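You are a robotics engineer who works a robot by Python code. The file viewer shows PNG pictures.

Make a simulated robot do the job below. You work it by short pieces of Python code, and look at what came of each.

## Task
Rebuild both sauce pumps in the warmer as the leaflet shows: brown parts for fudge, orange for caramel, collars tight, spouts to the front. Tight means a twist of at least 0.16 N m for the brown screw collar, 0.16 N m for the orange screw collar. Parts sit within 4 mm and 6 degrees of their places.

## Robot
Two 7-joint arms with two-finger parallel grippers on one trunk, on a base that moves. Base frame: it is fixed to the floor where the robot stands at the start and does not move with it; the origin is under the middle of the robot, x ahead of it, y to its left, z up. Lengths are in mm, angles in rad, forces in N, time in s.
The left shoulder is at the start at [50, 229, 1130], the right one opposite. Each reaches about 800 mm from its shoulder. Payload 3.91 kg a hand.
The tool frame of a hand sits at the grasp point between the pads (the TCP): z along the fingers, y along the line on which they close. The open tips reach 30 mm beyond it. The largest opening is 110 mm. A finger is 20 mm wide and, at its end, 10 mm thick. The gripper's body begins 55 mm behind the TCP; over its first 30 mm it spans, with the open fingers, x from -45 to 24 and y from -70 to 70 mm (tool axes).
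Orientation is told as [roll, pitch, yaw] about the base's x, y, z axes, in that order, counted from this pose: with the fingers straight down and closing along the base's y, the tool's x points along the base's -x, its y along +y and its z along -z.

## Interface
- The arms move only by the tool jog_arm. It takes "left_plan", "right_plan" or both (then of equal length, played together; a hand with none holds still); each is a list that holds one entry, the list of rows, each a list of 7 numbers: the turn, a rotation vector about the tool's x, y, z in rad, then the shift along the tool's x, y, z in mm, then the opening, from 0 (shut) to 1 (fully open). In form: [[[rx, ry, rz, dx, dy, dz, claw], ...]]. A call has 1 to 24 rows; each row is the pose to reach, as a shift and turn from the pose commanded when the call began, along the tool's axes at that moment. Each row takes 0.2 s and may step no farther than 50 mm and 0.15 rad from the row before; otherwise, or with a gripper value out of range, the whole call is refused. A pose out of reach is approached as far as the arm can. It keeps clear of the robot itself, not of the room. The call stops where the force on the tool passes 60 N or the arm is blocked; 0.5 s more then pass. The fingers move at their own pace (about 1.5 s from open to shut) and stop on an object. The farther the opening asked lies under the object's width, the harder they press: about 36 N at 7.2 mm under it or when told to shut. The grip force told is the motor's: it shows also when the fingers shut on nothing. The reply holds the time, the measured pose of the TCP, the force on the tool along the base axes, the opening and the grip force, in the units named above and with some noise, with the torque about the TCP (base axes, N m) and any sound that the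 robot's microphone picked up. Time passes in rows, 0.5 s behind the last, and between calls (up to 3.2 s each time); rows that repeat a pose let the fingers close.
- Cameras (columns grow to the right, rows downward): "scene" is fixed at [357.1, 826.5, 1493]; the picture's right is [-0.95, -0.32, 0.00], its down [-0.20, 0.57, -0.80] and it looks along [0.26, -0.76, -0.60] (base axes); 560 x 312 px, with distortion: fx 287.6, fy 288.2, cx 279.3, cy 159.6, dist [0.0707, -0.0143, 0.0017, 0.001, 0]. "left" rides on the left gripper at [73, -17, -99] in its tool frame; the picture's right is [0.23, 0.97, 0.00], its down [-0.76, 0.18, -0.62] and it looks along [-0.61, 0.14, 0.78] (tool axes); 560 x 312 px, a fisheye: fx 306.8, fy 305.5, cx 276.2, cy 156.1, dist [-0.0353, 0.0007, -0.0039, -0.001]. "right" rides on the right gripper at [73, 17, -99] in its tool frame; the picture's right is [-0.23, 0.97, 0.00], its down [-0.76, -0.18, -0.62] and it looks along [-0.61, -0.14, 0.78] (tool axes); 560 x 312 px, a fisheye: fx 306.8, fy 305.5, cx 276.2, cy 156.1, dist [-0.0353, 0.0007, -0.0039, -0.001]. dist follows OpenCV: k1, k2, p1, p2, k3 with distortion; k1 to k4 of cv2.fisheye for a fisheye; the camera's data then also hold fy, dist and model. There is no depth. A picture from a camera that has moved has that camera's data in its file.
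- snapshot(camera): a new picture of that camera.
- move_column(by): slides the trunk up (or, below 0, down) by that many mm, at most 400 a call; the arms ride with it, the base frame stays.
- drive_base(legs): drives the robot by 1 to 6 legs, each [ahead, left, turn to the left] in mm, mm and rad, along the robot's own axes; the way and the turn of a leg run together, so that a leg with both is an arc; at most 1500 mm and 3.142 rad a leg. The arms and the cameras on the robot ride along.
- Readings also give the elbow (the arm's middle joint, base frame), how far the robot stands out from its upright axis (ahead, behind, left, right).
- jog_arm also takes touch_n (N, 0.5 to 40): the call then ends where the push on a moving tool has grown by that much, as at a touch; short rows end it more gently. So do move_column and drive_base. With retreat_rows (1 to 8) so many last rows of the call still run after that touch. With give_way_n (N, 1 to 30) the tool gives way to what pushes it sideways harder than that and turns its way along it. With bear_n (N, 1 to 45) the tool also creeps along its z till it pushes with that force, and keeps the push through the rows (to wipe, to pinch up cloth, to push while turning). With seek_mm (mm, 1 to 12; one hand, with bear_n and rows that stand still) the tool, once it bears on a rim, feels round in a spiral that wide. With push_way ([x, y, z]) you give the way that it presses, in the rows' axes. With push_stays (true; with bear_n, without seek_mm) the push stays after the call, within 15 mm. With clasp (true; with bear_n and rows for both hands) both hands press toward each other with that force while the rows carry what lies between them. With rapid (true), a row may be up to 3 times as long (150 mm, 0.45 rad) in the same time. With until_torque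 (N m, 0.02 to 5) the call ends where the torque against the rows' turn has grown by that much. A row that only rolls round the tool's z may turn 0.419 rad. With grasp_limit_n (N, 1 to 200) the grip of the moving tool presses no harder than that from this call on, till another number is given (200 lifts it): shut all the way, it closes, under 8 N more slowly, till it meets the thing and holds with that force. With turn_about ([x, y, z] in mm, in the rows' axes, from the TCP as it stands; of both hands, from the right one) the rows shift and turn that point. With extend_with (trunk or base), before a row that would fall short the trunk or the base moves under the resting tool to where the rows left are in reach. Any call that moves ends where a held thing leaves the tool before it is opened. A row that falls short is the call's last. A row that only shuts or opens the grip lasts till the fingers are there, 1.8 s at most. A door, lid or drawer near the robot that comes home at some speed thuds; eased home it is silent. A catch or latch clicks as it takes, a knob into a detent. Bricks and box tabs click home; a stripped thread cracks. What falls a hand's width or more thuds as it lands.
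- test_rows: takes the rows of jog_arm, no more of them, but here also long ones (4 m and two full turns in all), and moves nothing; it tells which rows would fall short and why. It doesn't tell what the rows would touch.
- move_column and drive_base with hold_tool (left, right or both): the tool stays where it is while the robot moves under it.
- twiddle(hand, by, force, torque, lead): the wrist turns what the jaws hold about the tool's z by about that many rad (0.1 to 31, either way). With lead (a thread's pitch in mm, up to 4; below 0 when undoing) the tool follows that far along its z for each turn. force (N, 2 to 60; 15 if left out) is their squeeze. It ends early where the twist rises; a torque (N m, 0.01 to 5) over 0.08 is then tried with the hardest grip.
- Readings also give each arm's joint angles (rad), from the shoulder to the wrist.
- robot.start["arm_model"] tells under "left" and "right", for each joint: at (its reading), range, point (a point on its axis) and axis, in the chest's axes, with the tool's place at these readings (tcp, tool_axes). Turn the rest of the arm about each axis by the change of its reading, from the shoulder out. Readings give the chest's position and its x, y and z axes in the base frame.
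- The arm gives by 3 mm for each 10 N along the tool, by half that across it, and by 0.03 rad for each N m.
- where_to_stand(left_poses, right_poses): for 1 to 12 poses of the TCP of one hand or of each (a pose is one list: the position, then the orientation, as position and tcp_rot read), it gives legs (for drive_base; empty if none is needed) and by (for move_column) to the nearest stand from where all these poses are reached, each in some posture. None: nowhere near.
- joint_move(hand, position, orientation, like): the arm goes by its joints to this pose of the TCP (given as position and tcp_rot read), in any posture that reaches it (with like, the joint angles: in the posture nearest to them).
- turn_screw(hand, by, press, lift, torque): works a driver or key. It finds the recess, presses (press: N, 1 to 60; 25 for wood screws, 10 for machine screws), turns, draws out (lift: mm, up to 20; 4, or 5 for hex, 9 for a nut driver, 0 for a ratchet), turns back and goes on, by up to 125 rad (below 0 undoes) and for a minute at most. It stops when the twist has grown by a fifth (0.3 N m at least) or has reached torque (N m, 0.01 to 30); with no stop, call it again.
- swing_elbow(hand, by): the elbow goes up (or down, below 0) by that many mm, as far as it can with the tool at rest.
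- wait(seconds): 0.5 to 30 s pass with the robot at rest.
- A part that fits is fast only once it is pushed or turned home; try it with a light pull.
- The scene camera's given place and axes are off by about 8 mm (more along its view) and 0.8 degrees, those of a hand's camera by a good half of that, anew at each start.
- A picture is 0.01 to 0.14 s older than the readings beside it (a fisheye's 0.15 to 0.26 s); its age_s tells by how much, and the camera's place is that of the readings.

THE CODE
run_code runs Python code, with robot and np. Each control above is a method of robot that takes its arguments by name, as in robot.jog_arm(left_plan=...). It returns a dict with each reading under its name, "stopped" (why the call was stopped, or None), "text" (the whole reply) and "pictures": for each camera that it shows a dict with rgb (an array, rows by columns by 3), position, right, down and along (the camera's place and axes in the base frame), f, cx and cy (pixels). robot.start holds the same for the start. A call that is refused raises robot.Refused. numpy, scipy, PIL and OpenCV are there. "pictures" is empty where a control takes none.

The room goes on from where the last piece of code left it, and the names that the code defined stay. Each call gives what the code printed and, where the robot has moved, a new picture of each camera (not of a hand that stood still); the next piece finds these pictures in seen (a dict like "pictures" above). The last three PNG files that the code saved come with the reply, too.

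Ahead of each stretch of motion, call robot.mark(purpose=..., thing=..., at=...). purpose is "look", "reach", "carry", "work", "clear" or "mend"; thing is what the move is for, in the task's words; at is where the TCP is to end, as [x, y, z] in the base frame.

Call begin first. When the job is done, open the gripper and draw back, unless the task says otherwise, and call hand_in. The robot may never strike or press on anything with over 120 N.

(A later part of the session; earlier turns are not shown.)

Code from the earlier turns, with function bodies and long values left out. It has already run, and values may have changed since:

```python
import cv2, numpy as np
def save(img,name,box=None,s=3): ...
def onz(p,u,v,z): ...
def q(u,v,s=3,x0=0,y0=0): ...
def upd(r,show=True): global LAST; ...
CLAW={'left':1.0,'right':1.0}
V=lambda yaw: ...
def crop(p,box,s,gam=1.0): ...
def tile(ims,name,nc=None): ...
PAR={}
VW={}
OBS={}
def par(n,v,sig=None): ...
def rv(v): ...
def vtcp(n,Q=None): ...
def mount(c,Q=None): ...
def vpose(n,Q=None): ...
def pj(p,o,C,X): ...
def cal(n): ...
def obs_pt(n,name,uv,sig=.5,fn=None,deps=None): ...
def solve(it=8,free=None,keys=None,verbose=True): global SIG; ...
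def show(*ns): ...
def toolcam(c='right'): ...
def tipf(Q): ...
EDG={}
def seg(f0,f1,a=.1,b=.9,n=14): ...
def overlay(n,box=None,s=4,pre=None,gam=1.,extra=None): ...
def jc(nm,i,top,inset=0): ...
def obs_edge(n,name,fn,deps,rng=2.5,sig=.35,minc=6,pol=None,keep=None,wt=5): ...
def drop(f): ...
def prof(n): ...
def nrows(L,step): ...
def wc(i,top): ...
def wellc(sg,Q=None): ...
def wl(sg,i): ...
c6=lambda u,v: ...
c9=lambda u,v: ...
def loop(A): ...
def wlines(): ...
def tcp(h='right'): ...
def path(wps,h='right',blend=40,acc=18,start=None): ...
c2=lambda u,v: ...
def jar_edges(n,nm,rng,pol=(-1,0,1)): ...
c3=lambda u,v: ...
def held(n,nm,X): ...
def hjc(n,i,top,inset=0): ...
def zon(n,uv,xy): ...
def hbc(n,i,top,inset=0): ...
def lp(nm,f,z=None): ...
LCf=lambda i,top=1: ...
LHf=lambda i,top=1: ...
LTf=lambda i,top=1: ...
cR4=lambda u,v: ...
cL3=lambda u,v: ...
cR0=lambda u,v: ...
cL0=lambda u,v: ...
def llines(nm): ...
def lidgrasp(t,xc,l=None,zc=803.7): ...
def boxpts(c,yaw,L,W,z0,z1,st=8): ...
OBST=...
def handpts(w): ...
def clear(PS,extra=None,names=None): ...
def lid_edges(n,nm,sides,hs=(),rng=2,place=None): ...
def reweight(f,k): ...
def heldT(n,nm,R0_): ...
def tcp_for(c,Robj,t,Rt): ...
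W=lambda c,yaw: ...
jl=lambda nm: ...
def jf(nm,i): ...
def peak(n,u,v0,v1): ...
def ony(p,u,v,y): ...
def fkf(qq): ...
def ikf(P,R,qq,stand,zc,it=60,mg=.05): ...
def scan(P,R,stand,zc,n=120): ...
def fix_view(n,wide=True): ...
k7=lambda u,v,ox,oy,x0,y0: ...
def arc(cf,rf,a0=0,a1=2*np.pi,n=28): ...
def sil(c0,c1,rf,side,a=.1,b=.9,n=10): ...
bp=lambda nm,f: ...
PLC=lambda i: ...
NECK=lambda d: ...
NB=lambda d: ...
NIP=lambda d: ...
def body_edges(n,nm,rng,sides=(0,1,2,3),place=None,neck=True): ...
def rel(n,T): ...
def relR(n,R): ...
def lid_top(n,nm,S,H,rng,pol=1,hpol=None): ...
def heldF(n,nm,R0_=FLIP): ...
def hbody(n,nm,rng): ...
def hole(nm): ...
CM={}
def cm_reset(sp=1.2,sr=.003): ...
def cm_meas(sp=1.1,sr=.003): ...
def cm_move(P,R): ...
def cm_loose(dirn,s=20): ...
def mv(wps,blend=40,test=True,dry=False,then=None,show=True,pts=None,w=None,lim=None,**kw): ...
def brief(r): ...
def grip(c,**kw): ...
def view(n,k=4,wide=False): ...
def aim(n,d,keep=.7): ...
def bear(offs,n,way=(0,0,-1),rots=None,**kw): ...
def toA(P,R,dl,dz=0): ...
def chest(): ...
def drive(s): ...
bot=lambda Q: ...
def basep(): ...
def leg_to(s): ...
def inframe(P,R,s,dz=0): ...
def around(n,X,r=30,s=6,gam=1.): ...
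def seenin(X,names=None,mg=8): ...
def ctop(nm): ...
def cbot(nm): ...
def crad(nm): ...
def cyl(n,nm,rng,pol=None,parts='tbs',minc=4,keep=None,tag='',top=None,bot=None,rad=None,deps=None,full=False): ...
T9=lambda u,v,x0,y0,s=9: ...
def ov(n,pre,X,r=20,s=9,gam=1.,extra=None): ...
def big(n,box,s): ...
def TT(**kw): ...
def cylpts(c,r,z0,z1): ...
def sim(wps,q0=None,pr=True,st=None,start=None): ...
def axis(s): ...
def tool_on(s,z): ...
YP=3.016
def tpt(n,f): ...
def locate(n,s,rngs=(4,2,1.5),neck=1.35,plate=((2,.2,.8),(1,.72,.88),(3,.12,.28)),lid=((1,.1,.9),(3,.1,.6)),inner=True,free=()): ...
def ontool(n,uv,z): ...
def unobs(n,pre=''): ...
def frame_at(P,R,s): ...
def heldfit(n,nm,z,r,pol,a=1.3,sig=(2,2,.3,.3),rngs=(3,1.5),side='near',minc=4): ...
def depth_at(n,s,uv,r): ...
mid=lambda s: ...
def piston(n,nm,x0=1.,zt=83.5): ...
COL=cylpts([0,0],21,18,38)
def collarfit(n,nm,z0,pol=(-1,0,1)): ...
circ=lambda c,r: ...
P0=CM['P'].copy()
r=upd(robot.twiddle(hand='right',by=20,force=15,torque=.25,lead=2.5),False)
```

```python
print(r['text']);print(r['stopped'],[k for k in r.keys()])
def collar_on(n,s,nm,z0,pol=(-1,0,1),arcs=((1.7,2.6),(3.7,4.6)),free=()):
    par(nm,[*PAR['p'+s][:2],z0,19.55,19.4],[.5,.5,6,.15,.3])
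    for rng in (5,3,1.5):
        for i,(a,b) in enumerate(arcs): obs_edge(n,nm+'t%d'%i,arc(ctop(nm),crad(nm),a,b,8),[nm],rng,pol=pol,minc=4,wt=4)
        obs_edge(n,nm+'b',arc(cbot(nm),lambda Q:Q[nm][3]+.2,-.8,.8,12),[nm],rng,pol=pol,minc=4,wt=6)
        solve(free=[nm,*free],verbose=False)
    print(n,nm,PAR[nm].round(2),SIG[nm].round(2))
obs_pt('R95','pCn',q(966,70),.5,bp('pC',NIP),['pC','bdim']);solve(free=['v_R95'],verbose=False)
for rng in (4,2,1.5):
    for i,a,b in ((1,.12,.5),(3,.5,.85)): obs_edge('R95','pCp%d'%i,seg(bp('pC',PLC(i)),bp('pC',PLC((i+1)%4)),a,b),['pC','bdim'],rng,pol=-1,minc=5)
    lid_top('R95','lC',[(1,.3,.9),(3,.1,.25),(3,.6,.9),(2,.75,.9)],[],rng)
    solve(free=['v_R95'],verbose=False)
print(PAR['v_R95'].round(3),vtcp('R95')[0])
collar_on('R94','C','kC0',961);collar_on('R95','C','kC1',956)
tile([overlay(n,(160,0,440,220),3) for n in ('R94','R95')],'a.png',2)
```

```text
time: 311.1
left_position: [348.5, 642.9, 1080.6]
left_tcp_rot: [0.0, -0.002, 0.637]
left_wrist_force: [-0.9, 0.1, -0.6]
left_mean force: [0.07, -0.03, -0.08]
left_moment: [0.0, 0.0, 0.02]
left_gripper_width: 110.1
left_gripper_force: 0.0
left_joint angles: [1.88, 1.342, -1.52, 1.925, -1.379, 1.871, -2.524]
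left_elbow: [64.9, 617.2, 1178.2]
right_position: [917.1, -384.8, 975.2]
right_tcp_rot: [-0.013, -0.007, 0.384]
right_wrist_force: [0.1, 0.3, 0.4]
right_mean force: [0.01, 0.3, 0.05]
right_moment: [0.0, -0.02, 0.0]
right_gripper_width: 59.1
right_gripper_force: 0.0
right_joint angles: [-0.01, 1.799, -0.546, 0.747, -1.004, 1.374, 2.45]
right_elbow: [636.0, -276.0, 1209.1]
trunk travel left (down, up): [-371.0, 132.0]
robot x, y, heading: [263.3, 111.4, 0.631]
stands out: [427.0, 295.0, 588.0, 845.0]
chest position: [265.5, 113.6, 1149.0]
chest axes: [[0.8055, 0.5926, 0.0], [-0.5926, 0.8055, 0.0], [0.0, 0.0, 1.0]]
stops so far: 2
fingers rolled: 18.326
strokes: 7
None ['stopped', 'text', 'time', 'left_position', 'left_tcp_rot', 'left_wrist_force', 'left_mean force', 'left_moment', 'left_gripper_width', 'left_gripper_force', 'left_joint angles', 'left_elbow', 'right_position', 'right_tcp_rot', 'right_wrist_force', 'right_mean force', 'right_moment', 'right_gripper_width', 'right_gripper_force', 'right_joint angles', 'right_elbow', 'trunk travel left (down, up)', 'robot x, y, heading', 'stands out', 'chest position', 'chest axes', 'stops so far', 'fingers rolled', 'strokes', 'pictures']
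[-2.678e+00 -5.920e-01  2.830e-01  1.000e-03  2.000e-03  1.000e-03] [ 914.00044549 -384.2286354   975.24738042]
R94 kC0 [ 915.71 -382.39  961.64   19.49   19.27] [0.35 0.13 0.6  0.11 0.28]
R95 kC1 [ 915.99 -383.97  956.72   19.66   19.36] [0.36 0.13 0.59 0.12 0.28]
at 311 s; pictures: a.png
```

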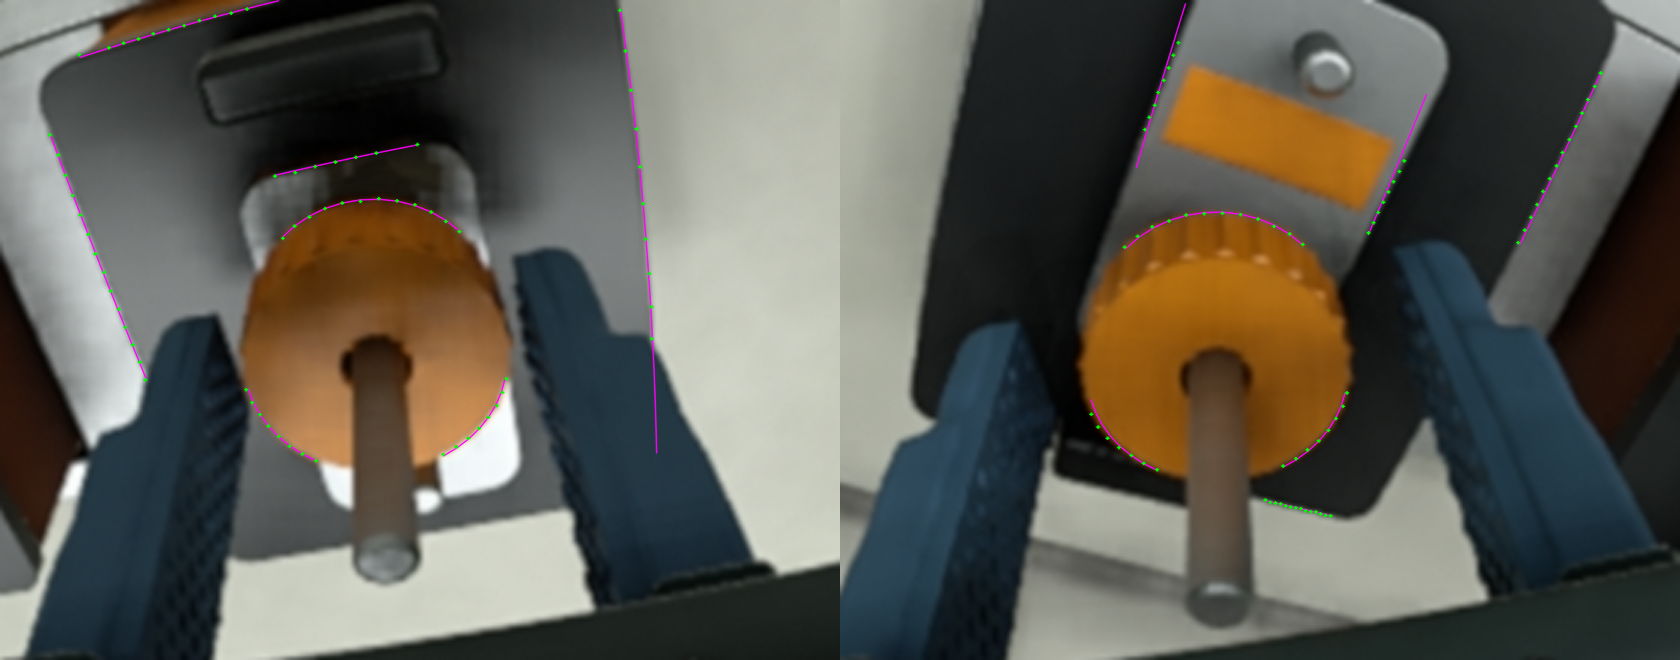

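```python
unobs('R95');PAR['v_R95'][:]=0
par('pC2',PAR['pC'],[3,3,.05,.3]);par('lC2',PAR['lC'],[3,3,.05,.3])
obs_pt('R95','pFn',q(1574,372),.5,bp('pF',NIP),['pF','bdim']);obs_pt('R95','pCn',q(966,70),.5,bp('pC2',NIP),['pC2','bdim'])
solve(free=['v_R95','pC2'],verbose=False)
for rng in (4,2.5,1.5):
    for i,a,b in ((1,.12,.5),(3,.5,.85)): obs_edge('R95','pCp%d'%i,seg(bp('pC2',PLC(i)),bp('pC2',PLC((i+1)%4)),a,b),['pC2','bdim'],rng+1,pol=-1,minc=5)
    for i,a,b in ((0,.25,.75),(3,.5,.85)): obs_edge('R95','pFp%d'%i,seg(bp('pF',PLC(i)),bp('pF',PLC((i+1)%4)),a,b),['pF','bdim'],rng,pol=-1,minc=5)
    lid_top('R95','lC2',[(1,.3,.9),(3,.1,.25),(3,.6,.9),(2,.75,.9)],[],rng+3);lid_top('R95','lF',[(3,.3,.9),(0,.1,.9)],[],rng)
    solve(free=['v_R95','pC2','lC2'],verbose=False)
print(PAR['v_R95'].round(3),vtcp('R95')[0]);print(PAR['pC2'].round(3),PAR['pC'].round(3));print(PAR['lC2'].round(3),PAR['lC'].round(3))
collar_on('R95','C2','kC1',956)
print(vtcp('R95')[1].T@(PAR['kC1'][:3]-vtcp('R95')[0]))
save(overlay('R95',(160,0,560,220),4),'a.png',s=1)
```

```text
[-2.317e+00  5.000e-03 -9.490e-01  1.000e-03  1.000e-03  1.000e-03] [ 914.36138905 -383.63133141  974.01494665]
[ 9.14594e+02 -3.83597e+02 -1.84000e-01  9.49855e+02] [ 9.15970e+02 -3.82487e+02 -1.19000e-01  9.49611e+02]
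[ 9.03436e+02 -3.82046e+02 -1.35000e-01  9.19316e+02] [ 9.04395e+02 -3.81490e+02 -1.22000e-01  9.19356e+02]
R95 kC1 [ 915.17 -383.81  957.61   19.44   19.13] [0.36 0.12 0.6  0.11 0.29]
[-0.56169173 -0.3050637  16.41558946]
at 311 s; pictures: a.png
```

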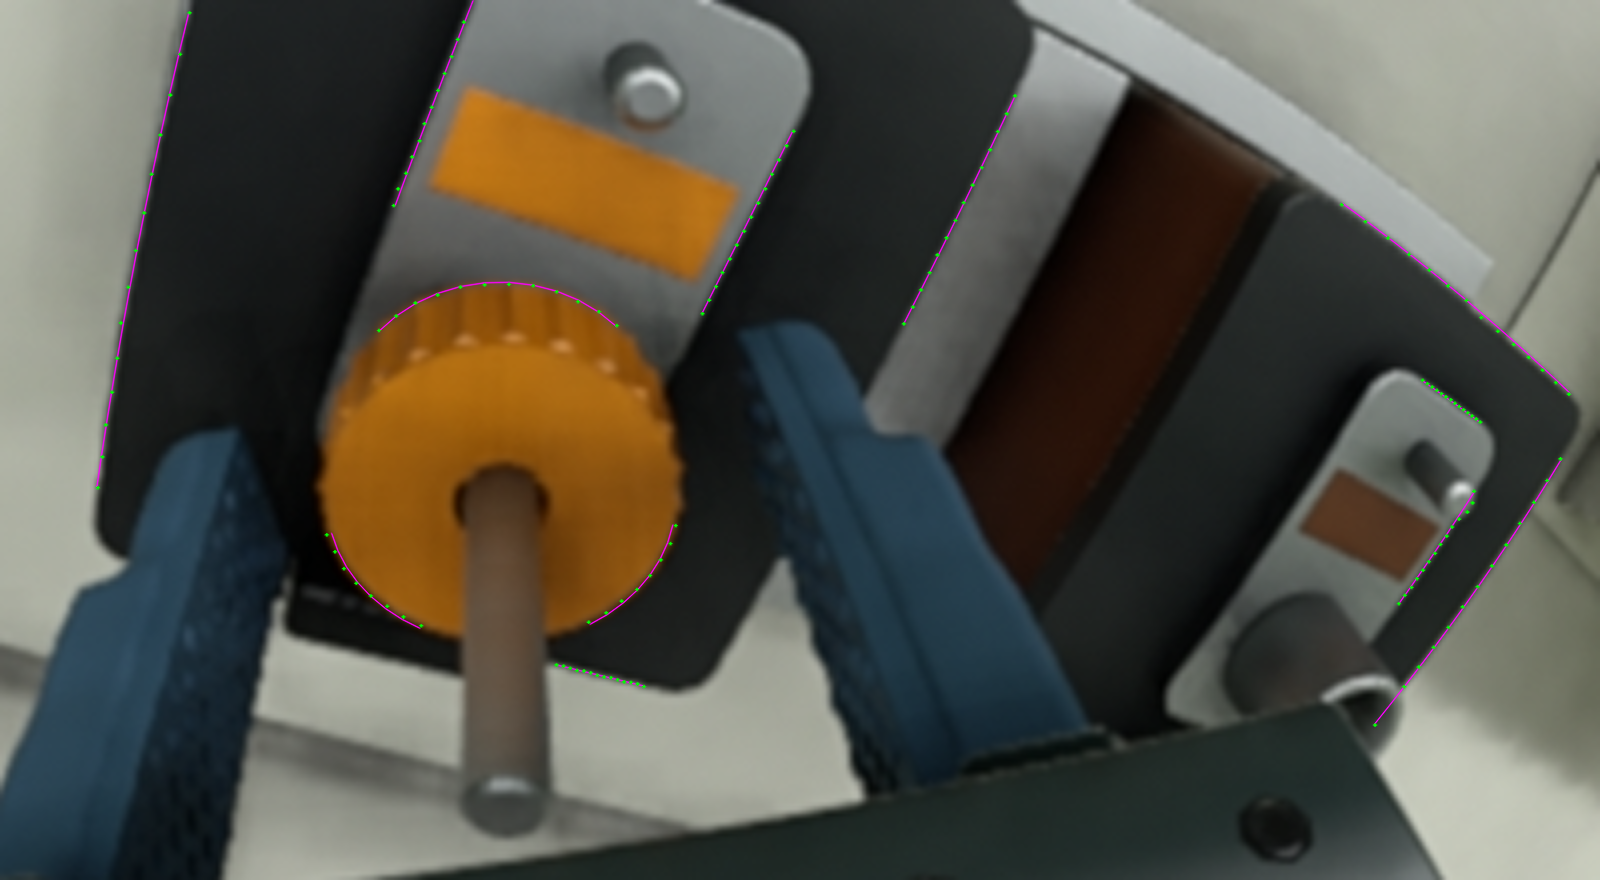

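```python
r=upd(robot.twiddle(hand='right',by=16,force=15,torque=.25,lead=2.),False);brief(r);print(r['text'].split('stops so far')[1])
cm_reset();CLAW['right']=r['right_gripper_width']/110
view('R96',wide=True);save(crop(VW['R96']['p'],(0,0,560,312),3,.9),'a.png',s=1)
```

```text
t=332.9 p=[917.0, -382.1, 975.2] rot=[0.003, 0.015, 2.944] F=[-0.1, 0.1, -0.1] M=[0.02, 0.0, -0.02] w=58.2 g=0.1
   q=[0.168, 1.749, -0.562, 0.754, -1.164, 1.424, -0.077] el=[633.0, -284.1, 1197.9] 
   STOP: the twist at the wrist rose to the torque asked for 
   fingers rolled: 0.367 
   strokes: 2
: 2
fingers rolled: 0.367
strokes: 2
stopped: the twist at the wrist rose to the torque asked for
at 333 s; pictures: scene, right, a.png
```

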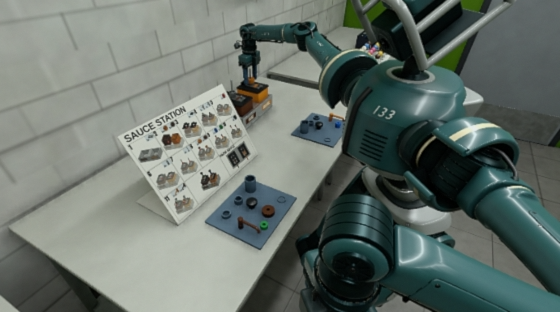

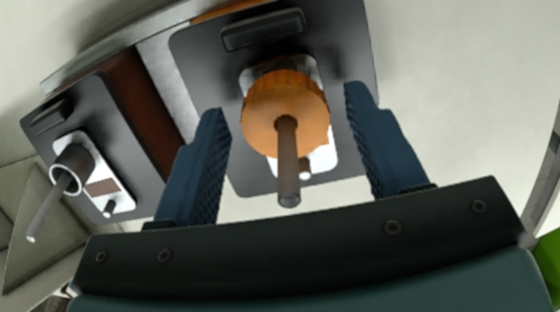

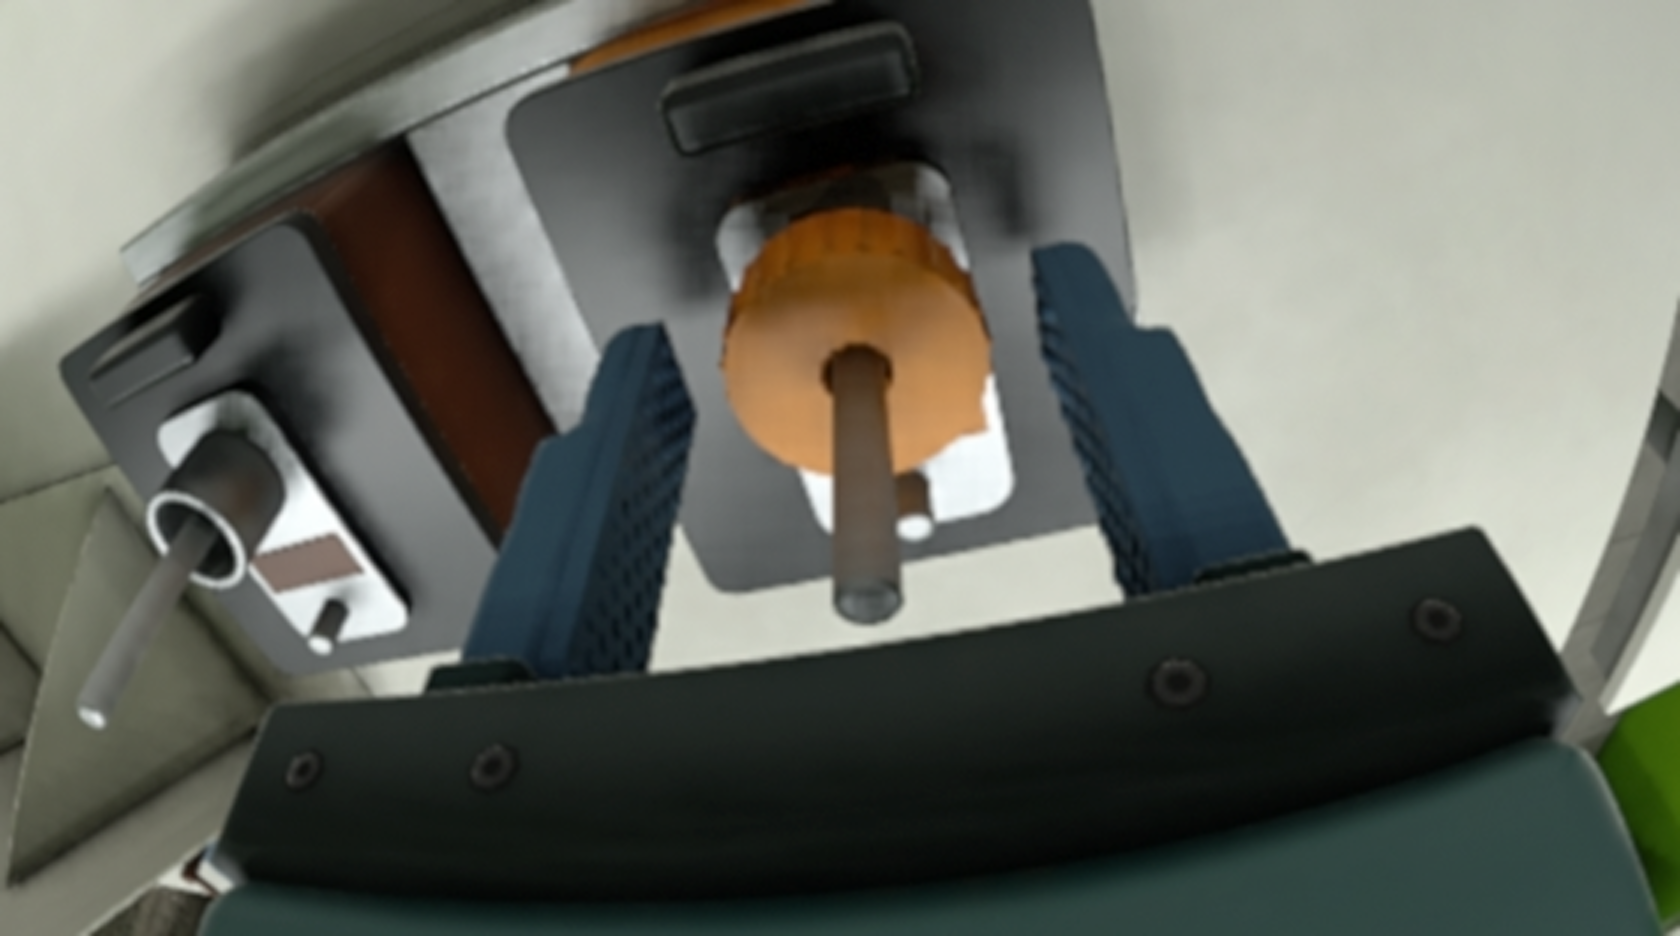

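```python
par('pC3',PAR['pC2'],[3,3,.08,.3]);par('lC3',PAR['lC2'],[3,3,.05,.3])
obs_pt('R96','pFn',q(321,645),.5,bp('pF',NIP),['pF','bdim']);obs_pt('R96','pCn',q(915,527),.5,bp('pC3',NIP),['pC3','bdim'])
solve(free=['v_R96','pC3'],verbose=False)
for rng in (4,2.5,1.5):
    obs_edge('R96','pFin',arc(bp('pF',NECK),lambda Q:Q['bdim'][1],-1.6,1.6,16),['pF','bdim'],min(rng,2),pol=1,wt=6)
    for i,a,b in ((0,.2,.8),(1,.12,.88)): obs_edge('R96','pFp%d'%i,seg(bp('pF',PLC(i)),bp('pF',PLC((i+1)%4)),a,b),['pF','bdim'],rng,pol=-1,minc=5)
    for i,a,b in ((1,.12,.4),(0,.7,.85),(2,.2,.8),(3,.75,.88),(3,.12,.2)): obs_edge('R96','pCp%d%.1f'%(i,a),seg(bp('pC3',PLC(i)),bp('pC3',PLC((i+1)%4)),a,b,8),['pC3','bdim'],rng,pol=-1,minc=5)
    lid_top('R96','lC3',[(1,.5,.9),(3,.1,.5),(2,.7,.9),(0,.1,.3)],[],rng+1);lid_top('R96','lF',[(0,.1,.7)],[],rng)
    solve(free=['v_R96','pC3','lC3'],verbose=False)
print(PAR['v_R96'].round(3),vtcp('R96')[0]);print(PAR['pC3'].round(3),PAR['pC2'].round(3),PAR['pC'].round(3));print(PAR['lC3'].round(3),PAR['lC'].round(3))
collar_on('R96','C3','kC2',957,arcs=((1.6,2.1),(3.9,4.7)))
save(overlay('R96',(20,0,420,250),4),'a.png',s=1)
```

```text
[-0.677  0.395 -1.023 -0.     0.002 -0.   ] [ 916.00878043 -382.15759772  973.64438678]
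[ 9.16010e+02 -3.82177e+02 -1.53000e-01  9.49603e+02] [ 9.14594e+02 -3.83597e+02 -1.84000e-01  9.49855e+02] [ 9.15970e+02 -3.82487e+02 -1.19000e-01  9.49611e+02]
[ 8.97602e+02 -3.79174e+02 -1.47000e-01  9.19680e+02] [ 9.04395e+02 -3.81490e+02 -1.22000e-01  9.19356e+02]
R96 kC2 [ 915.95 -382.    956.34   19.53   19.31] [0.34 0.15 0.63 0.11 0.29]
at 333 s; pictures: a.png
```

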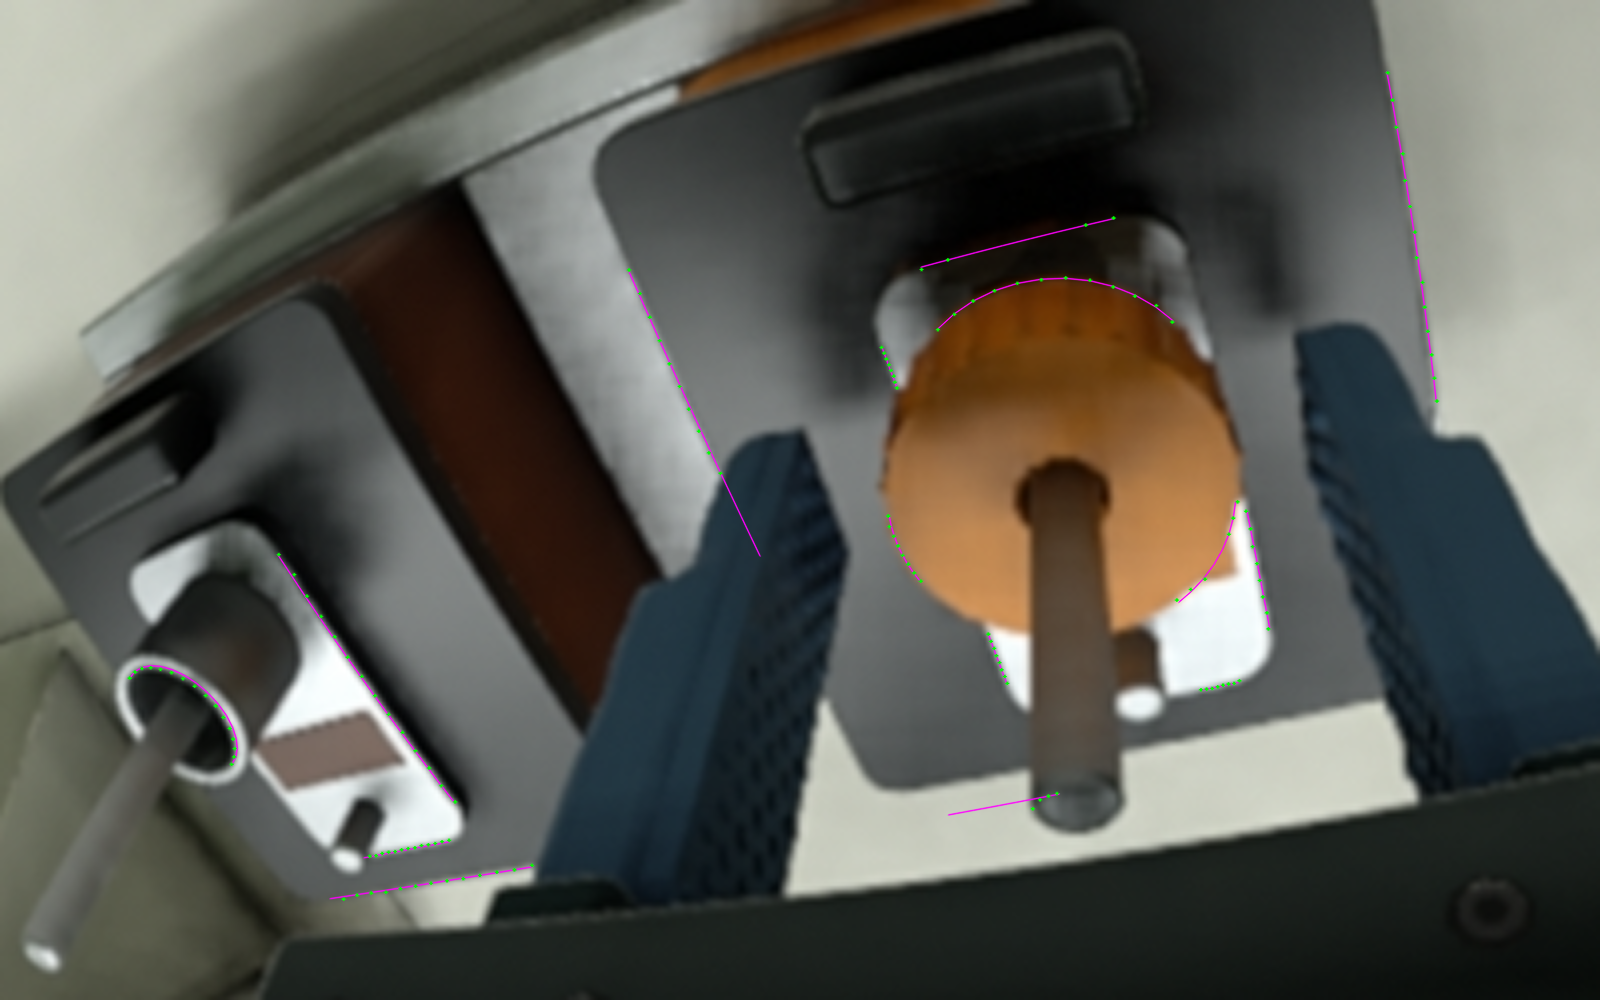

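```python
unobs('R96','lC3');PAR['lC3'][:]=[904.2,-380.8,-.14,919.4]
for rng in (4,2.5,1.5):
    lid_top('R96','lC3',[(1,.55,.9),(3,.1,.45),(2,.7,.9),(0,.55,.8)],[],rng);solve(free=['lC3'],verbose=False)
print(PAR['lC3'].round(3))
PAR['pC0']=PAR['pC'].copy()
for k in [k for k in OBS if 'pC' in OBS[k][0] or 'lC' in OBS[k][0]]: OBS.pop(k);EDG.pop(k,None)
par('pC',PAR['pC3'],[1,1,.02,.3]);par('lC',PAR['lC3'],[1,1,.02,.3])
OBST['pumpC']=cylpts(axis('C'),20.5,920,957)
robot.mark(purpose='clear',thing='orange screw collar',at=tool_on('C',1048).tolist())
P0=CM['P'].copy();HS=np.r_[PAR['cF'][:2],885]
w1=[(tool_on('C',1048),V(2.98),.5,25)]
w2=[([815,-300,1030],None,.5,47),([735,-120,975],None,.5,47),([680,60,935],None,.5,47),(HS+[15,-35,12],None,.5,47),(HS,V(3.1),.5,30)]
mv(w1+w2,dry=True);PS,_=path(w1+w2,start=(CM['P'],CM['R']));clear(PS,names=['leaf','rodF','rodC','pumpF','tubeF','knobF','collarF']);o=sim(w1+w2,pr=False);print([x[0][:3].round(1).tolist() for x in o[::3]],o[-1])
```

```text
[ 9.04473e+02 -3.79910e+02 -1.56000e-01  9.19669e+02]
23 rows (each 1): every row is in reach
23 {'leaf': (55, 12), 'pumpF': (93, 5), 'tubeF': (30, 17), 'collarF': (35, 22), 'knobF': (37, 19), 'rodF': (82, 0), 'rodC': (16, 3)}
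[[0.1, 1.8, -0.5], [0.3, 1.9, -0.6], [0.7, 2.2, -1.0], [0.6, 2.2, -1.0], [0.4, 2.0, -0.6], [0.5, 1.1, -0.5], [0.8, 0.7, -1.0], [0.9, 0.5, -1.1]] (array([ 0.89350484,  0.46688977, -1.12147072,  2.09995144, -2.06145331,
        1.93411483,  2.07852475]), np.float64(0.008184519156808888), array([697.85676375,  -5.77567051, 977.1909428 ]))
at 333 s; pictures: scene
```

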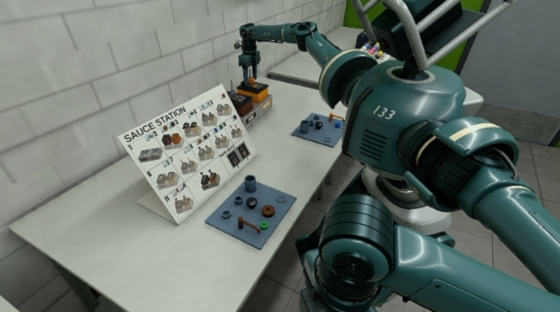

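```python
r=mv(w1,test=False);view('R97',wide=True)
robot.mark(purpose='reach',thing='brown screw collar',at=[586.1,255.5,840])
r=mv(w2,lim=12)
view('R98');tile([crop(VW[n]['p'],(0,0,560,312),3,1.) for n in ('R97','R98')],'a.png',1)
```

```text
t=334.4 p=[916.6, -381.2, 1048.9] rot=[0.0, 0.004, 2.976] F=[-0.2, 0.6, -0.7] M=[0.03, -0.02, 0.0] w=55.7 g=0.0
   q=[-0.01, 1.82, -0.269, 0.654, -1.201, 1.602, -0.141] el=[635.8, -271.0, 1220.4]
   rows 6 off [0.5 0.8 0.1] [-0.001 -0.003 -0.005]
t=339.2 p=[586.4, 254.6, 885.4] rot=[0.001, 0.002, 3.102] F=[-0.3, -0.2, 0.2] M=[0.0, -0.02, 0.03] w=55.7 g=0.1
   q=[1.107, 0.534, -1.344, 2.107, -1.925, 1.754, 2.168] el=[729.8, -8.8, 1030.0]
   rows 20 off [-0.3 -1.4  0.7] [-0.002 -0.002  0.002]
at 339 s; pictures: scene, right, a.png
```

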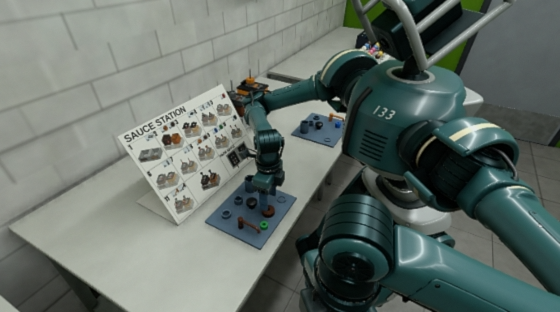

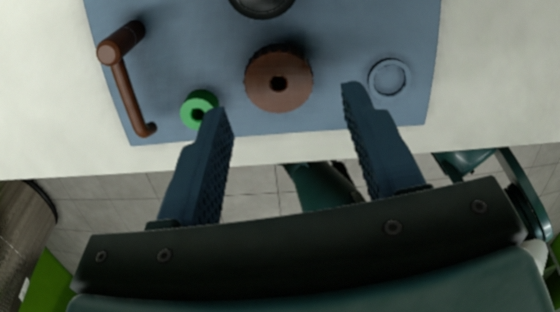

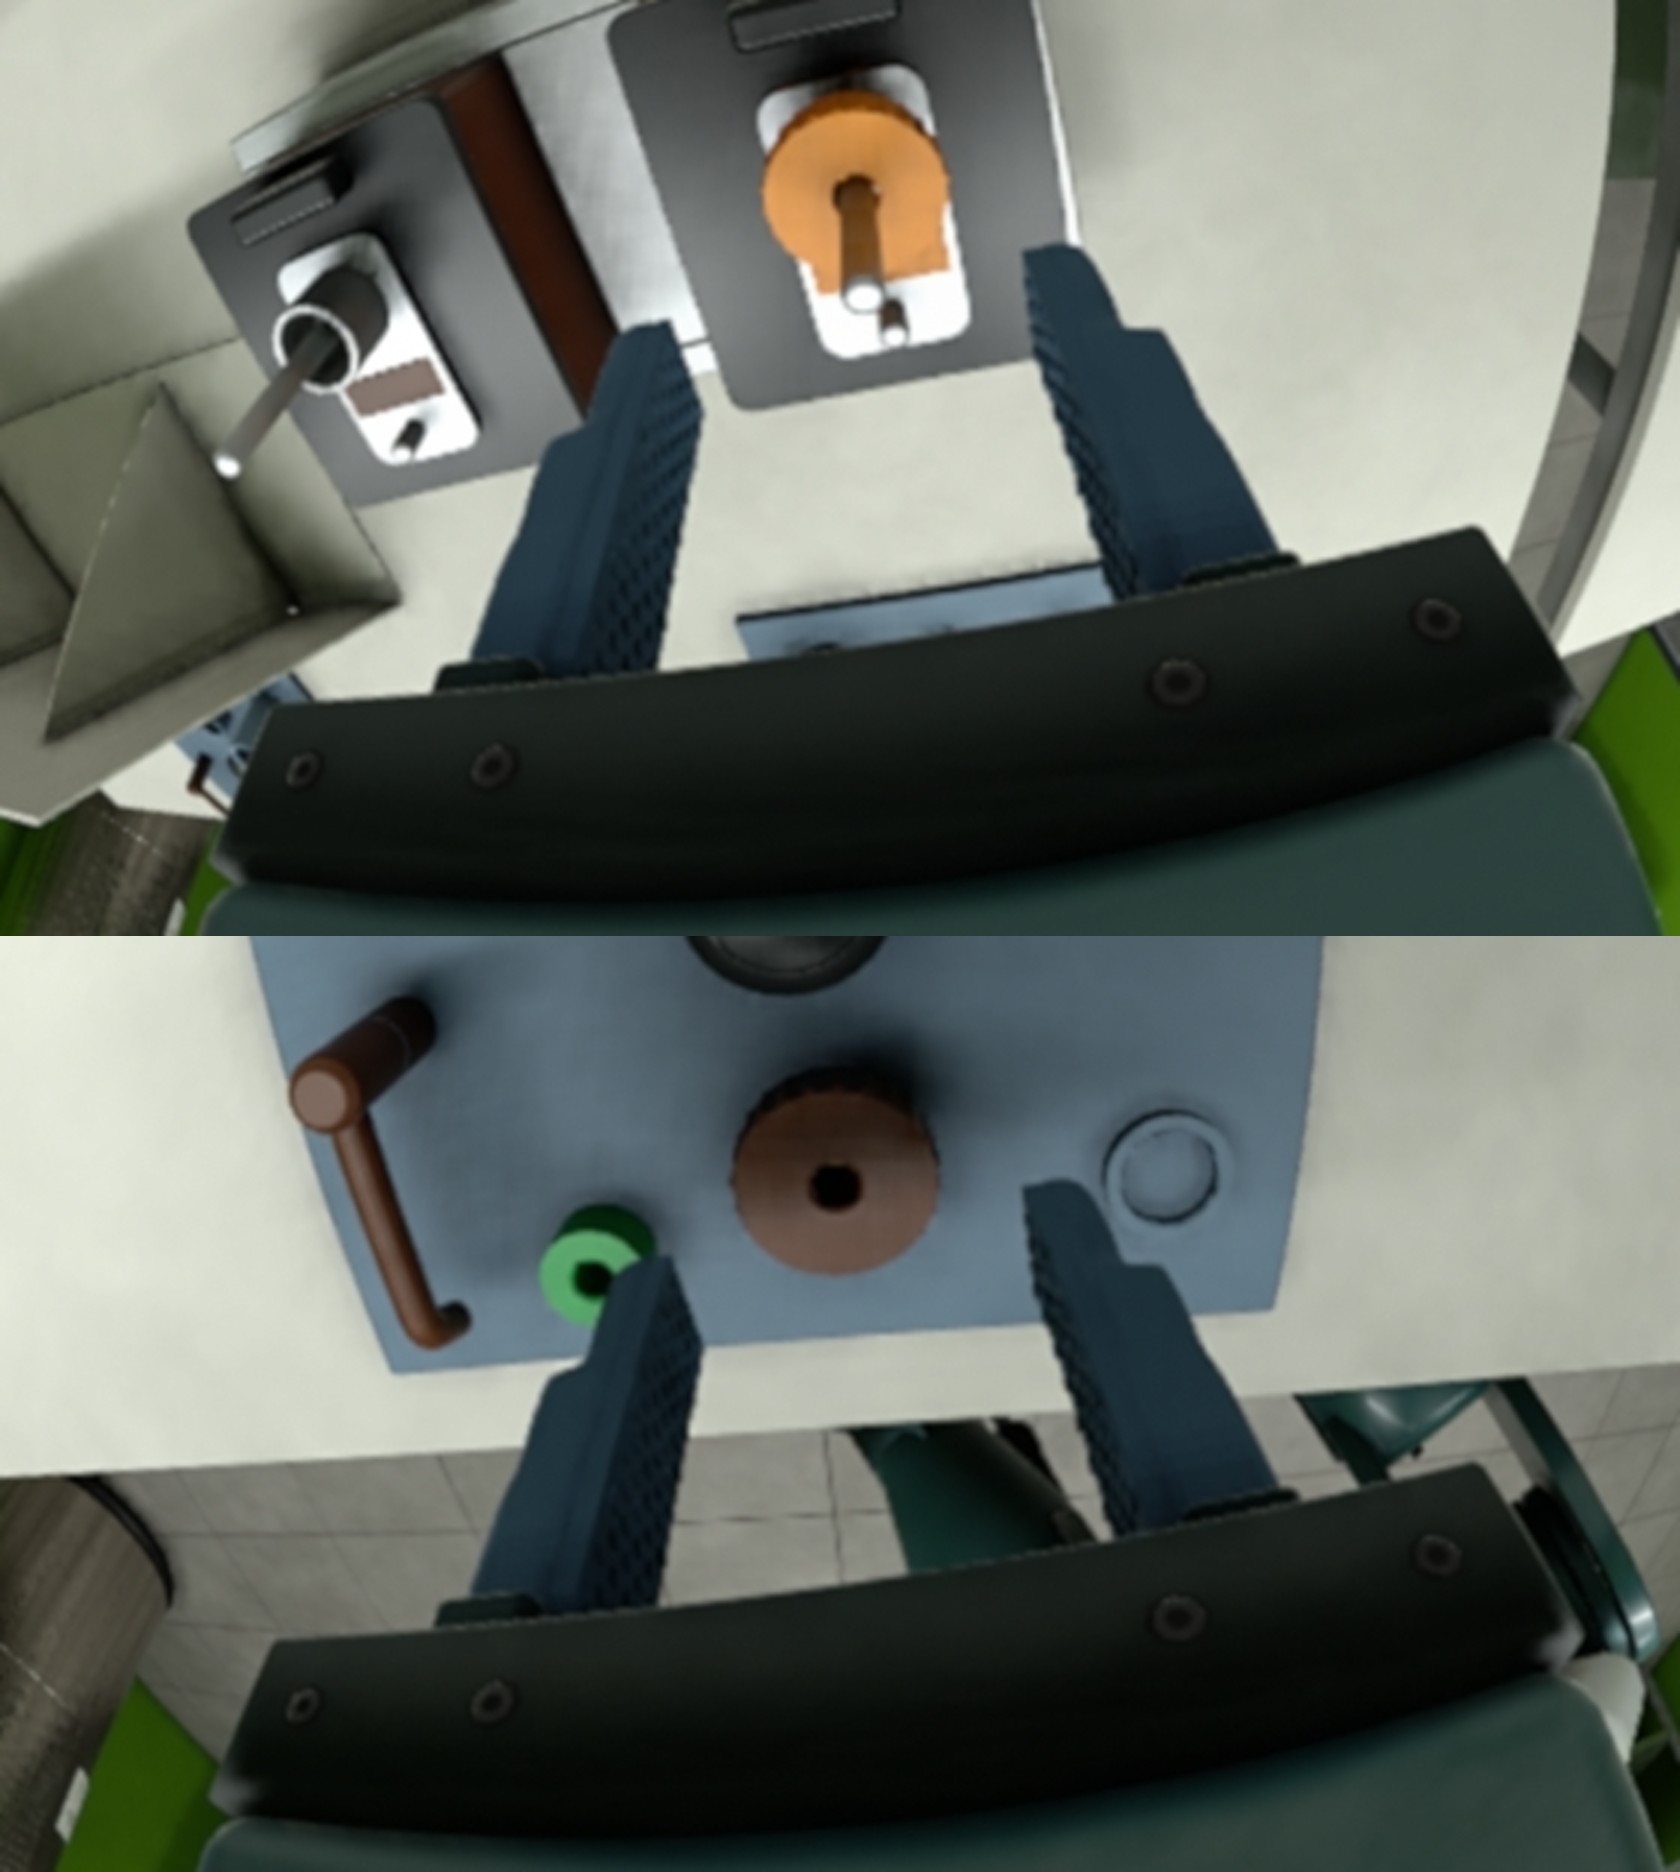

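```python
X=onz(cal('R98'),*q(835,251),822);print(X,PAR['cF'][:3],vtcp('R98')[0],CM['P'])
T=np.r_[.6*PAR['cF'][:2]+.4*X[:2],840.];A=aim('R98',T-vtcp('R98')[0],.4);print(A)
mv([(A+[0,0,20],V(3.1),.47,20),(A,None,.46,12)],blend=10,then=0.)
view('R99');hc=collarfit('R99','hcF',18);save(overlay('R99',(180,0,390,200),4,gam=.8),'a.png',s=1)
```

```text
[585.90745491 257.42935415 822.        ] [586.07153969 255.54843275 822.02803638] [585.86067477 254.18790078 885.73583551] [585.55712214 254.83277174 885.15788386]
[585.88448473 256.5587497  839.76881934]
t=341.3 p=[586.3, 256.7, 841.7] rot=[-0.002, -0.002, 3.102] F=[0.1, 0.9, -0.1] M=[-0.01, -0.05, -0.02] w=38.6 g=36.2
   q=[1.052, 0.538, -1.424, 2.049, -2.023, 1.653, 2.135] el=[720.4, -13.1, 1013.5]
   rows 6 off [0.3 0.2 1.7] [0.003 0.002 0.   ]
hcF [ 1.22 -0.06 18.1  20.1   4.7 ] [0.73 0.23 0.78 0.42 0.4 ]
at 341 s; pictures: scene, right, a.png
```

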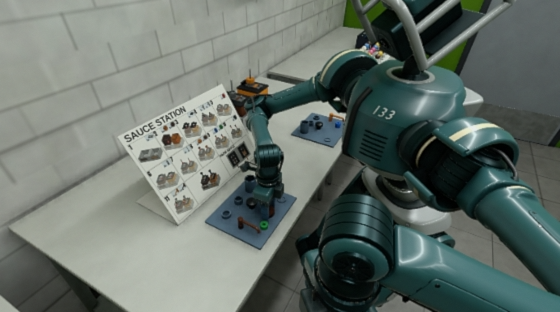

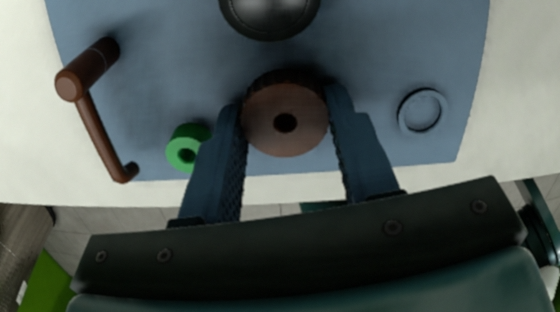

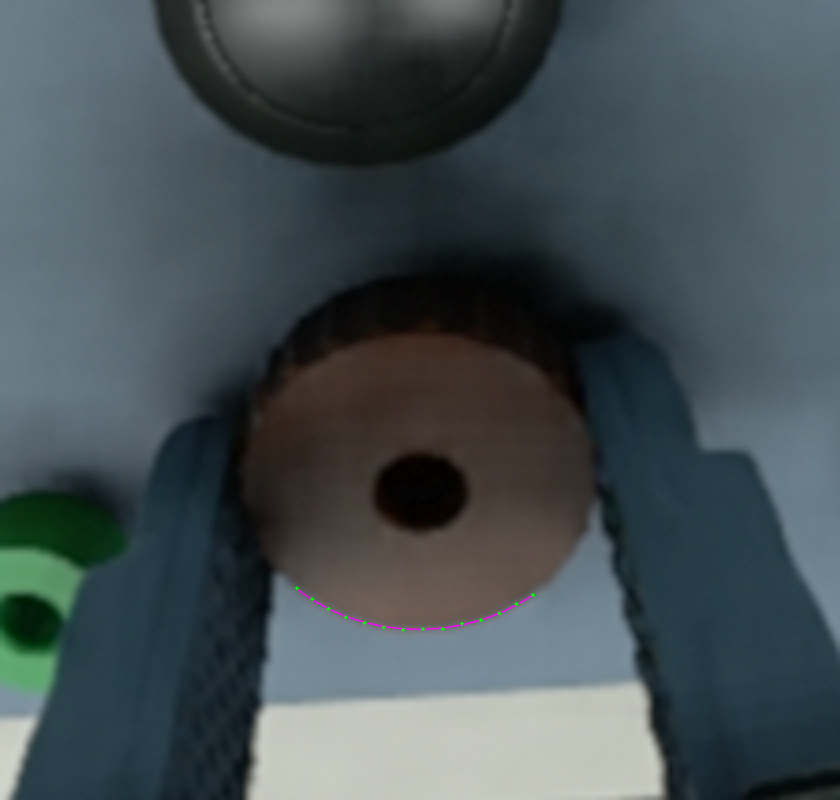

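```python
hc=ontool('R99',q(421,492,4,180,0),19.2);print(hc)
robot.mark(purpose='carry',thing='brown screw collar',at=tool_on('F',981).tolist())
OBST.pop('collarF');P0=CM['P'].copy();T=np.r_[PAR['tF'][:2],1028.]-V(YP)@np.array([hc[0]-.4,hc[1],0])
wps=[(P0+[0,0,50],None,0,28),([670,110,965],None,0,47),([730,-70,1025],None,0,47),([815,-200,1062],V(YP),0,47),(T+[0,0,34],None,0,47),(T,None,0,10)]
PS,_=path(wps,blend=16,start=(CM['P'],CM['R']));clear(PS,COL,names=['leaf','tubeF','knobF','spoutF','ringF','rodF']);print([p[0].round(1).tolist() for p in PS[-7:]])
r=mv(wps,blend=16)
view('R100',wide=True);locate('R100','F',neck=1.1,rngs=(4,2.5,1.5));hc=collarfit('R100','hcF',19.2,pol=(-.5,.5,1))
ex=[circ(PAR['tF'],3.1)]
tile([overlay('R100',(200,0,380,180),4),overlay('R100',(264,100,304,140),18,'x',.8,ex)],'a.png',2)
print(vtcp('R100')[1].T@(PAR['tF']-vtcp('R100')[0]),tcp()[0],CM['P'])
```

```text
[ 0.1009168  -0.13743755 19.2       ]
22 {'leaf': (74, 10), 'tubeF': (36, 3), 'ringF': (26, 0), 'knobF': (23, 0), 'spoutF': (61, 0), 'rodF': (1, 21)}
[[901.5, -222.5, 1062.0], [928.5, -229.5, 1061.0], [935.2, -231.3, 1055.4], [937.2, -231.8, 1047.4], [937.2, -231.8, 1037.4], [937.2, -231.8, 1029.9], [937.2, -231.8, 1028.0]]
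t=346.1 p=[936.8, -232.0, 1027.2] rot=[0.002, -0.002, 3.018] F=[-1.4, -1.0, -0.1] M=[0.01, 0.01, 0.06] w=38.6 g=35.8
   q=[1.145, 1.546, -0.892, 1.141, -1.689, 1.798, 0.335] el=[646.0, -273.8, 1154.9]
   rows 22 off [-0.2 -1.2 -0.8] [-0.002  0.002  0.002]
R100 view shift [-0.733 -0.131 -0.275  0.001  0.    -0.001] true tcp [ 936.09 -233.05 1026.91]
hcF [ 0.64 -0.22 19.17 20.32  4.69] [0.45 0.13 0.75 0.16 0.11]
[ 0.71001631 -1.52397338 24.05187157] [ 937.05676513 -233.04750608 1027.23573158] [ 937.2194315  -232.08161243 1027.77247916]
at 346 s; pictures: scene, right, a.png
```

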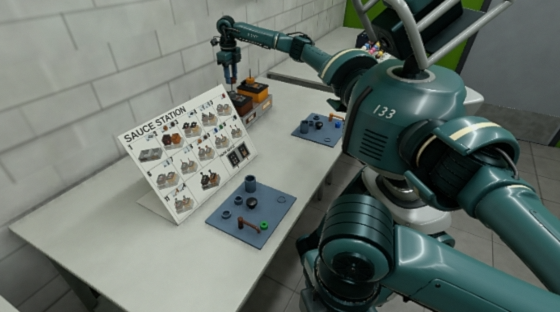

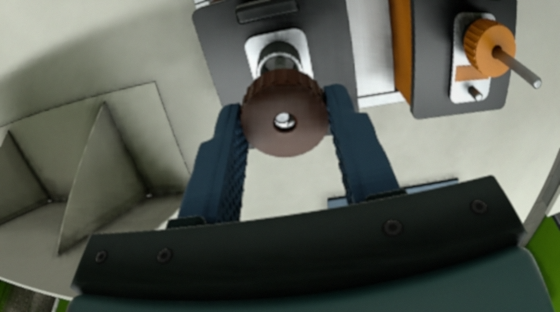

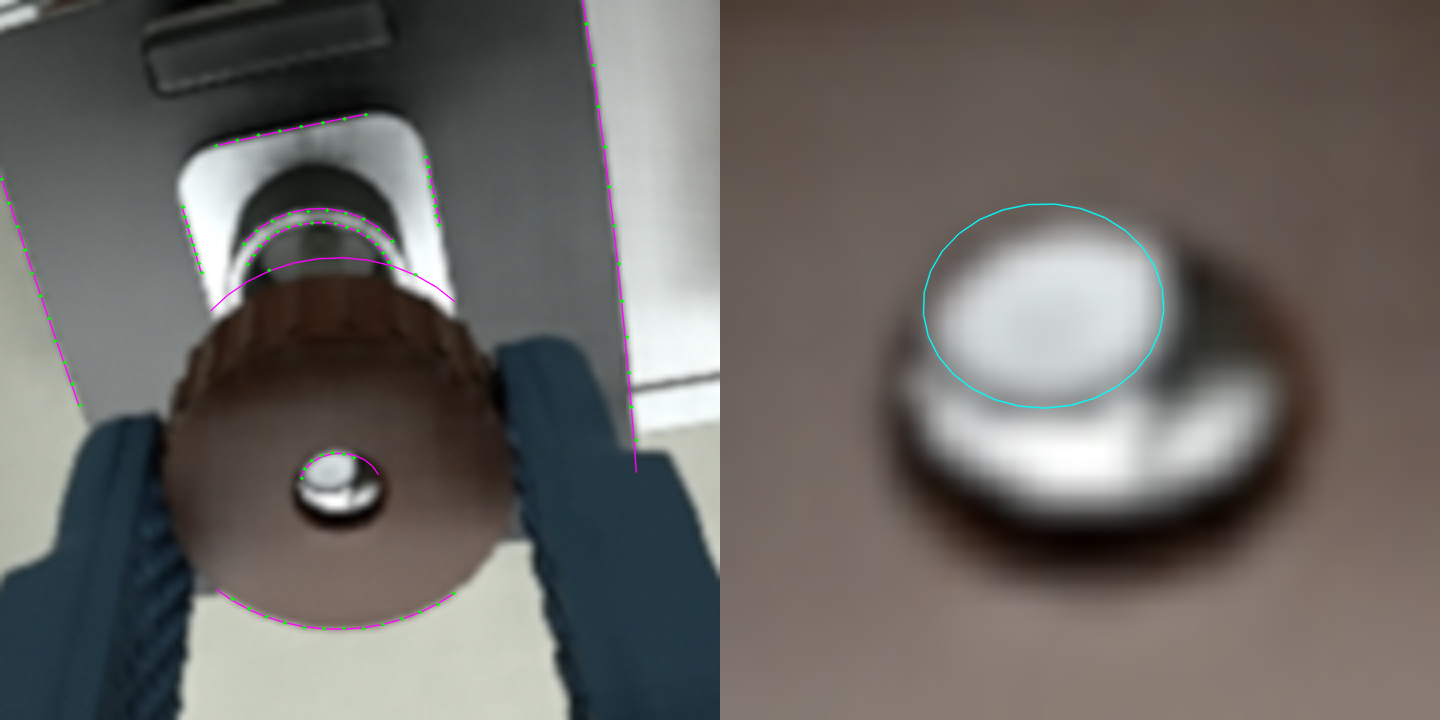

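```python
r=mv([([937.5,-230.9,1027],None,0,2.5),([937.4,-231.1,1016],None,0,4),([937.1,-231.2,995],None,0,10),([937.1,-231.2,972],None,0,4)],blend=1,touch_n=4,test=False)
view('R101',wide=True);locate('R101','F',neck=0,plate=((2,.2,.8),),lid=((1,.3,.9),(3,.1,.55),(2,.55,.9)),rngs=(4,2.5,1.5))
collar_on('R101','F','kF0',962,pol=(-.5,.5,1))
save(overlay('R101',(160,0,400,200),4),'a.png',s=1)
```

```text
t=349.1 p=[936.8, -231.7, 980.9] rot=[0.002, -0.001, 3.018] F=[1.1, -0.2, 0.7] M=[0.05, -0.03, -0.01] w=38.6 g=35.9
   q=[1.038, 1.573, -0.97, 1.169, -1.599, 1.637, 0.353] el=[640.8, -280.4, 1152.2] 
   STOP: stopped in row 11 (right hand): the force on the tool changed by as much as was asked; the commanded pose now 
   rows 12 off [ 0.  -0.9  0. ] [-0.002  0.001  0.002]
R101 view shift [-3.150e-01  1.126e+00 -4.370e-01 -0.000e+00 -0.000e+00 -1.000e-03] true tcp [ 936.72 -230.7   980.54]
R101 kF0 [ 936.55 -230.42  961.79   19.43   19.29] [0.36 0.15 0.66 0.12 0.29]
at 349 s; pictures: scene, right, a.png
```

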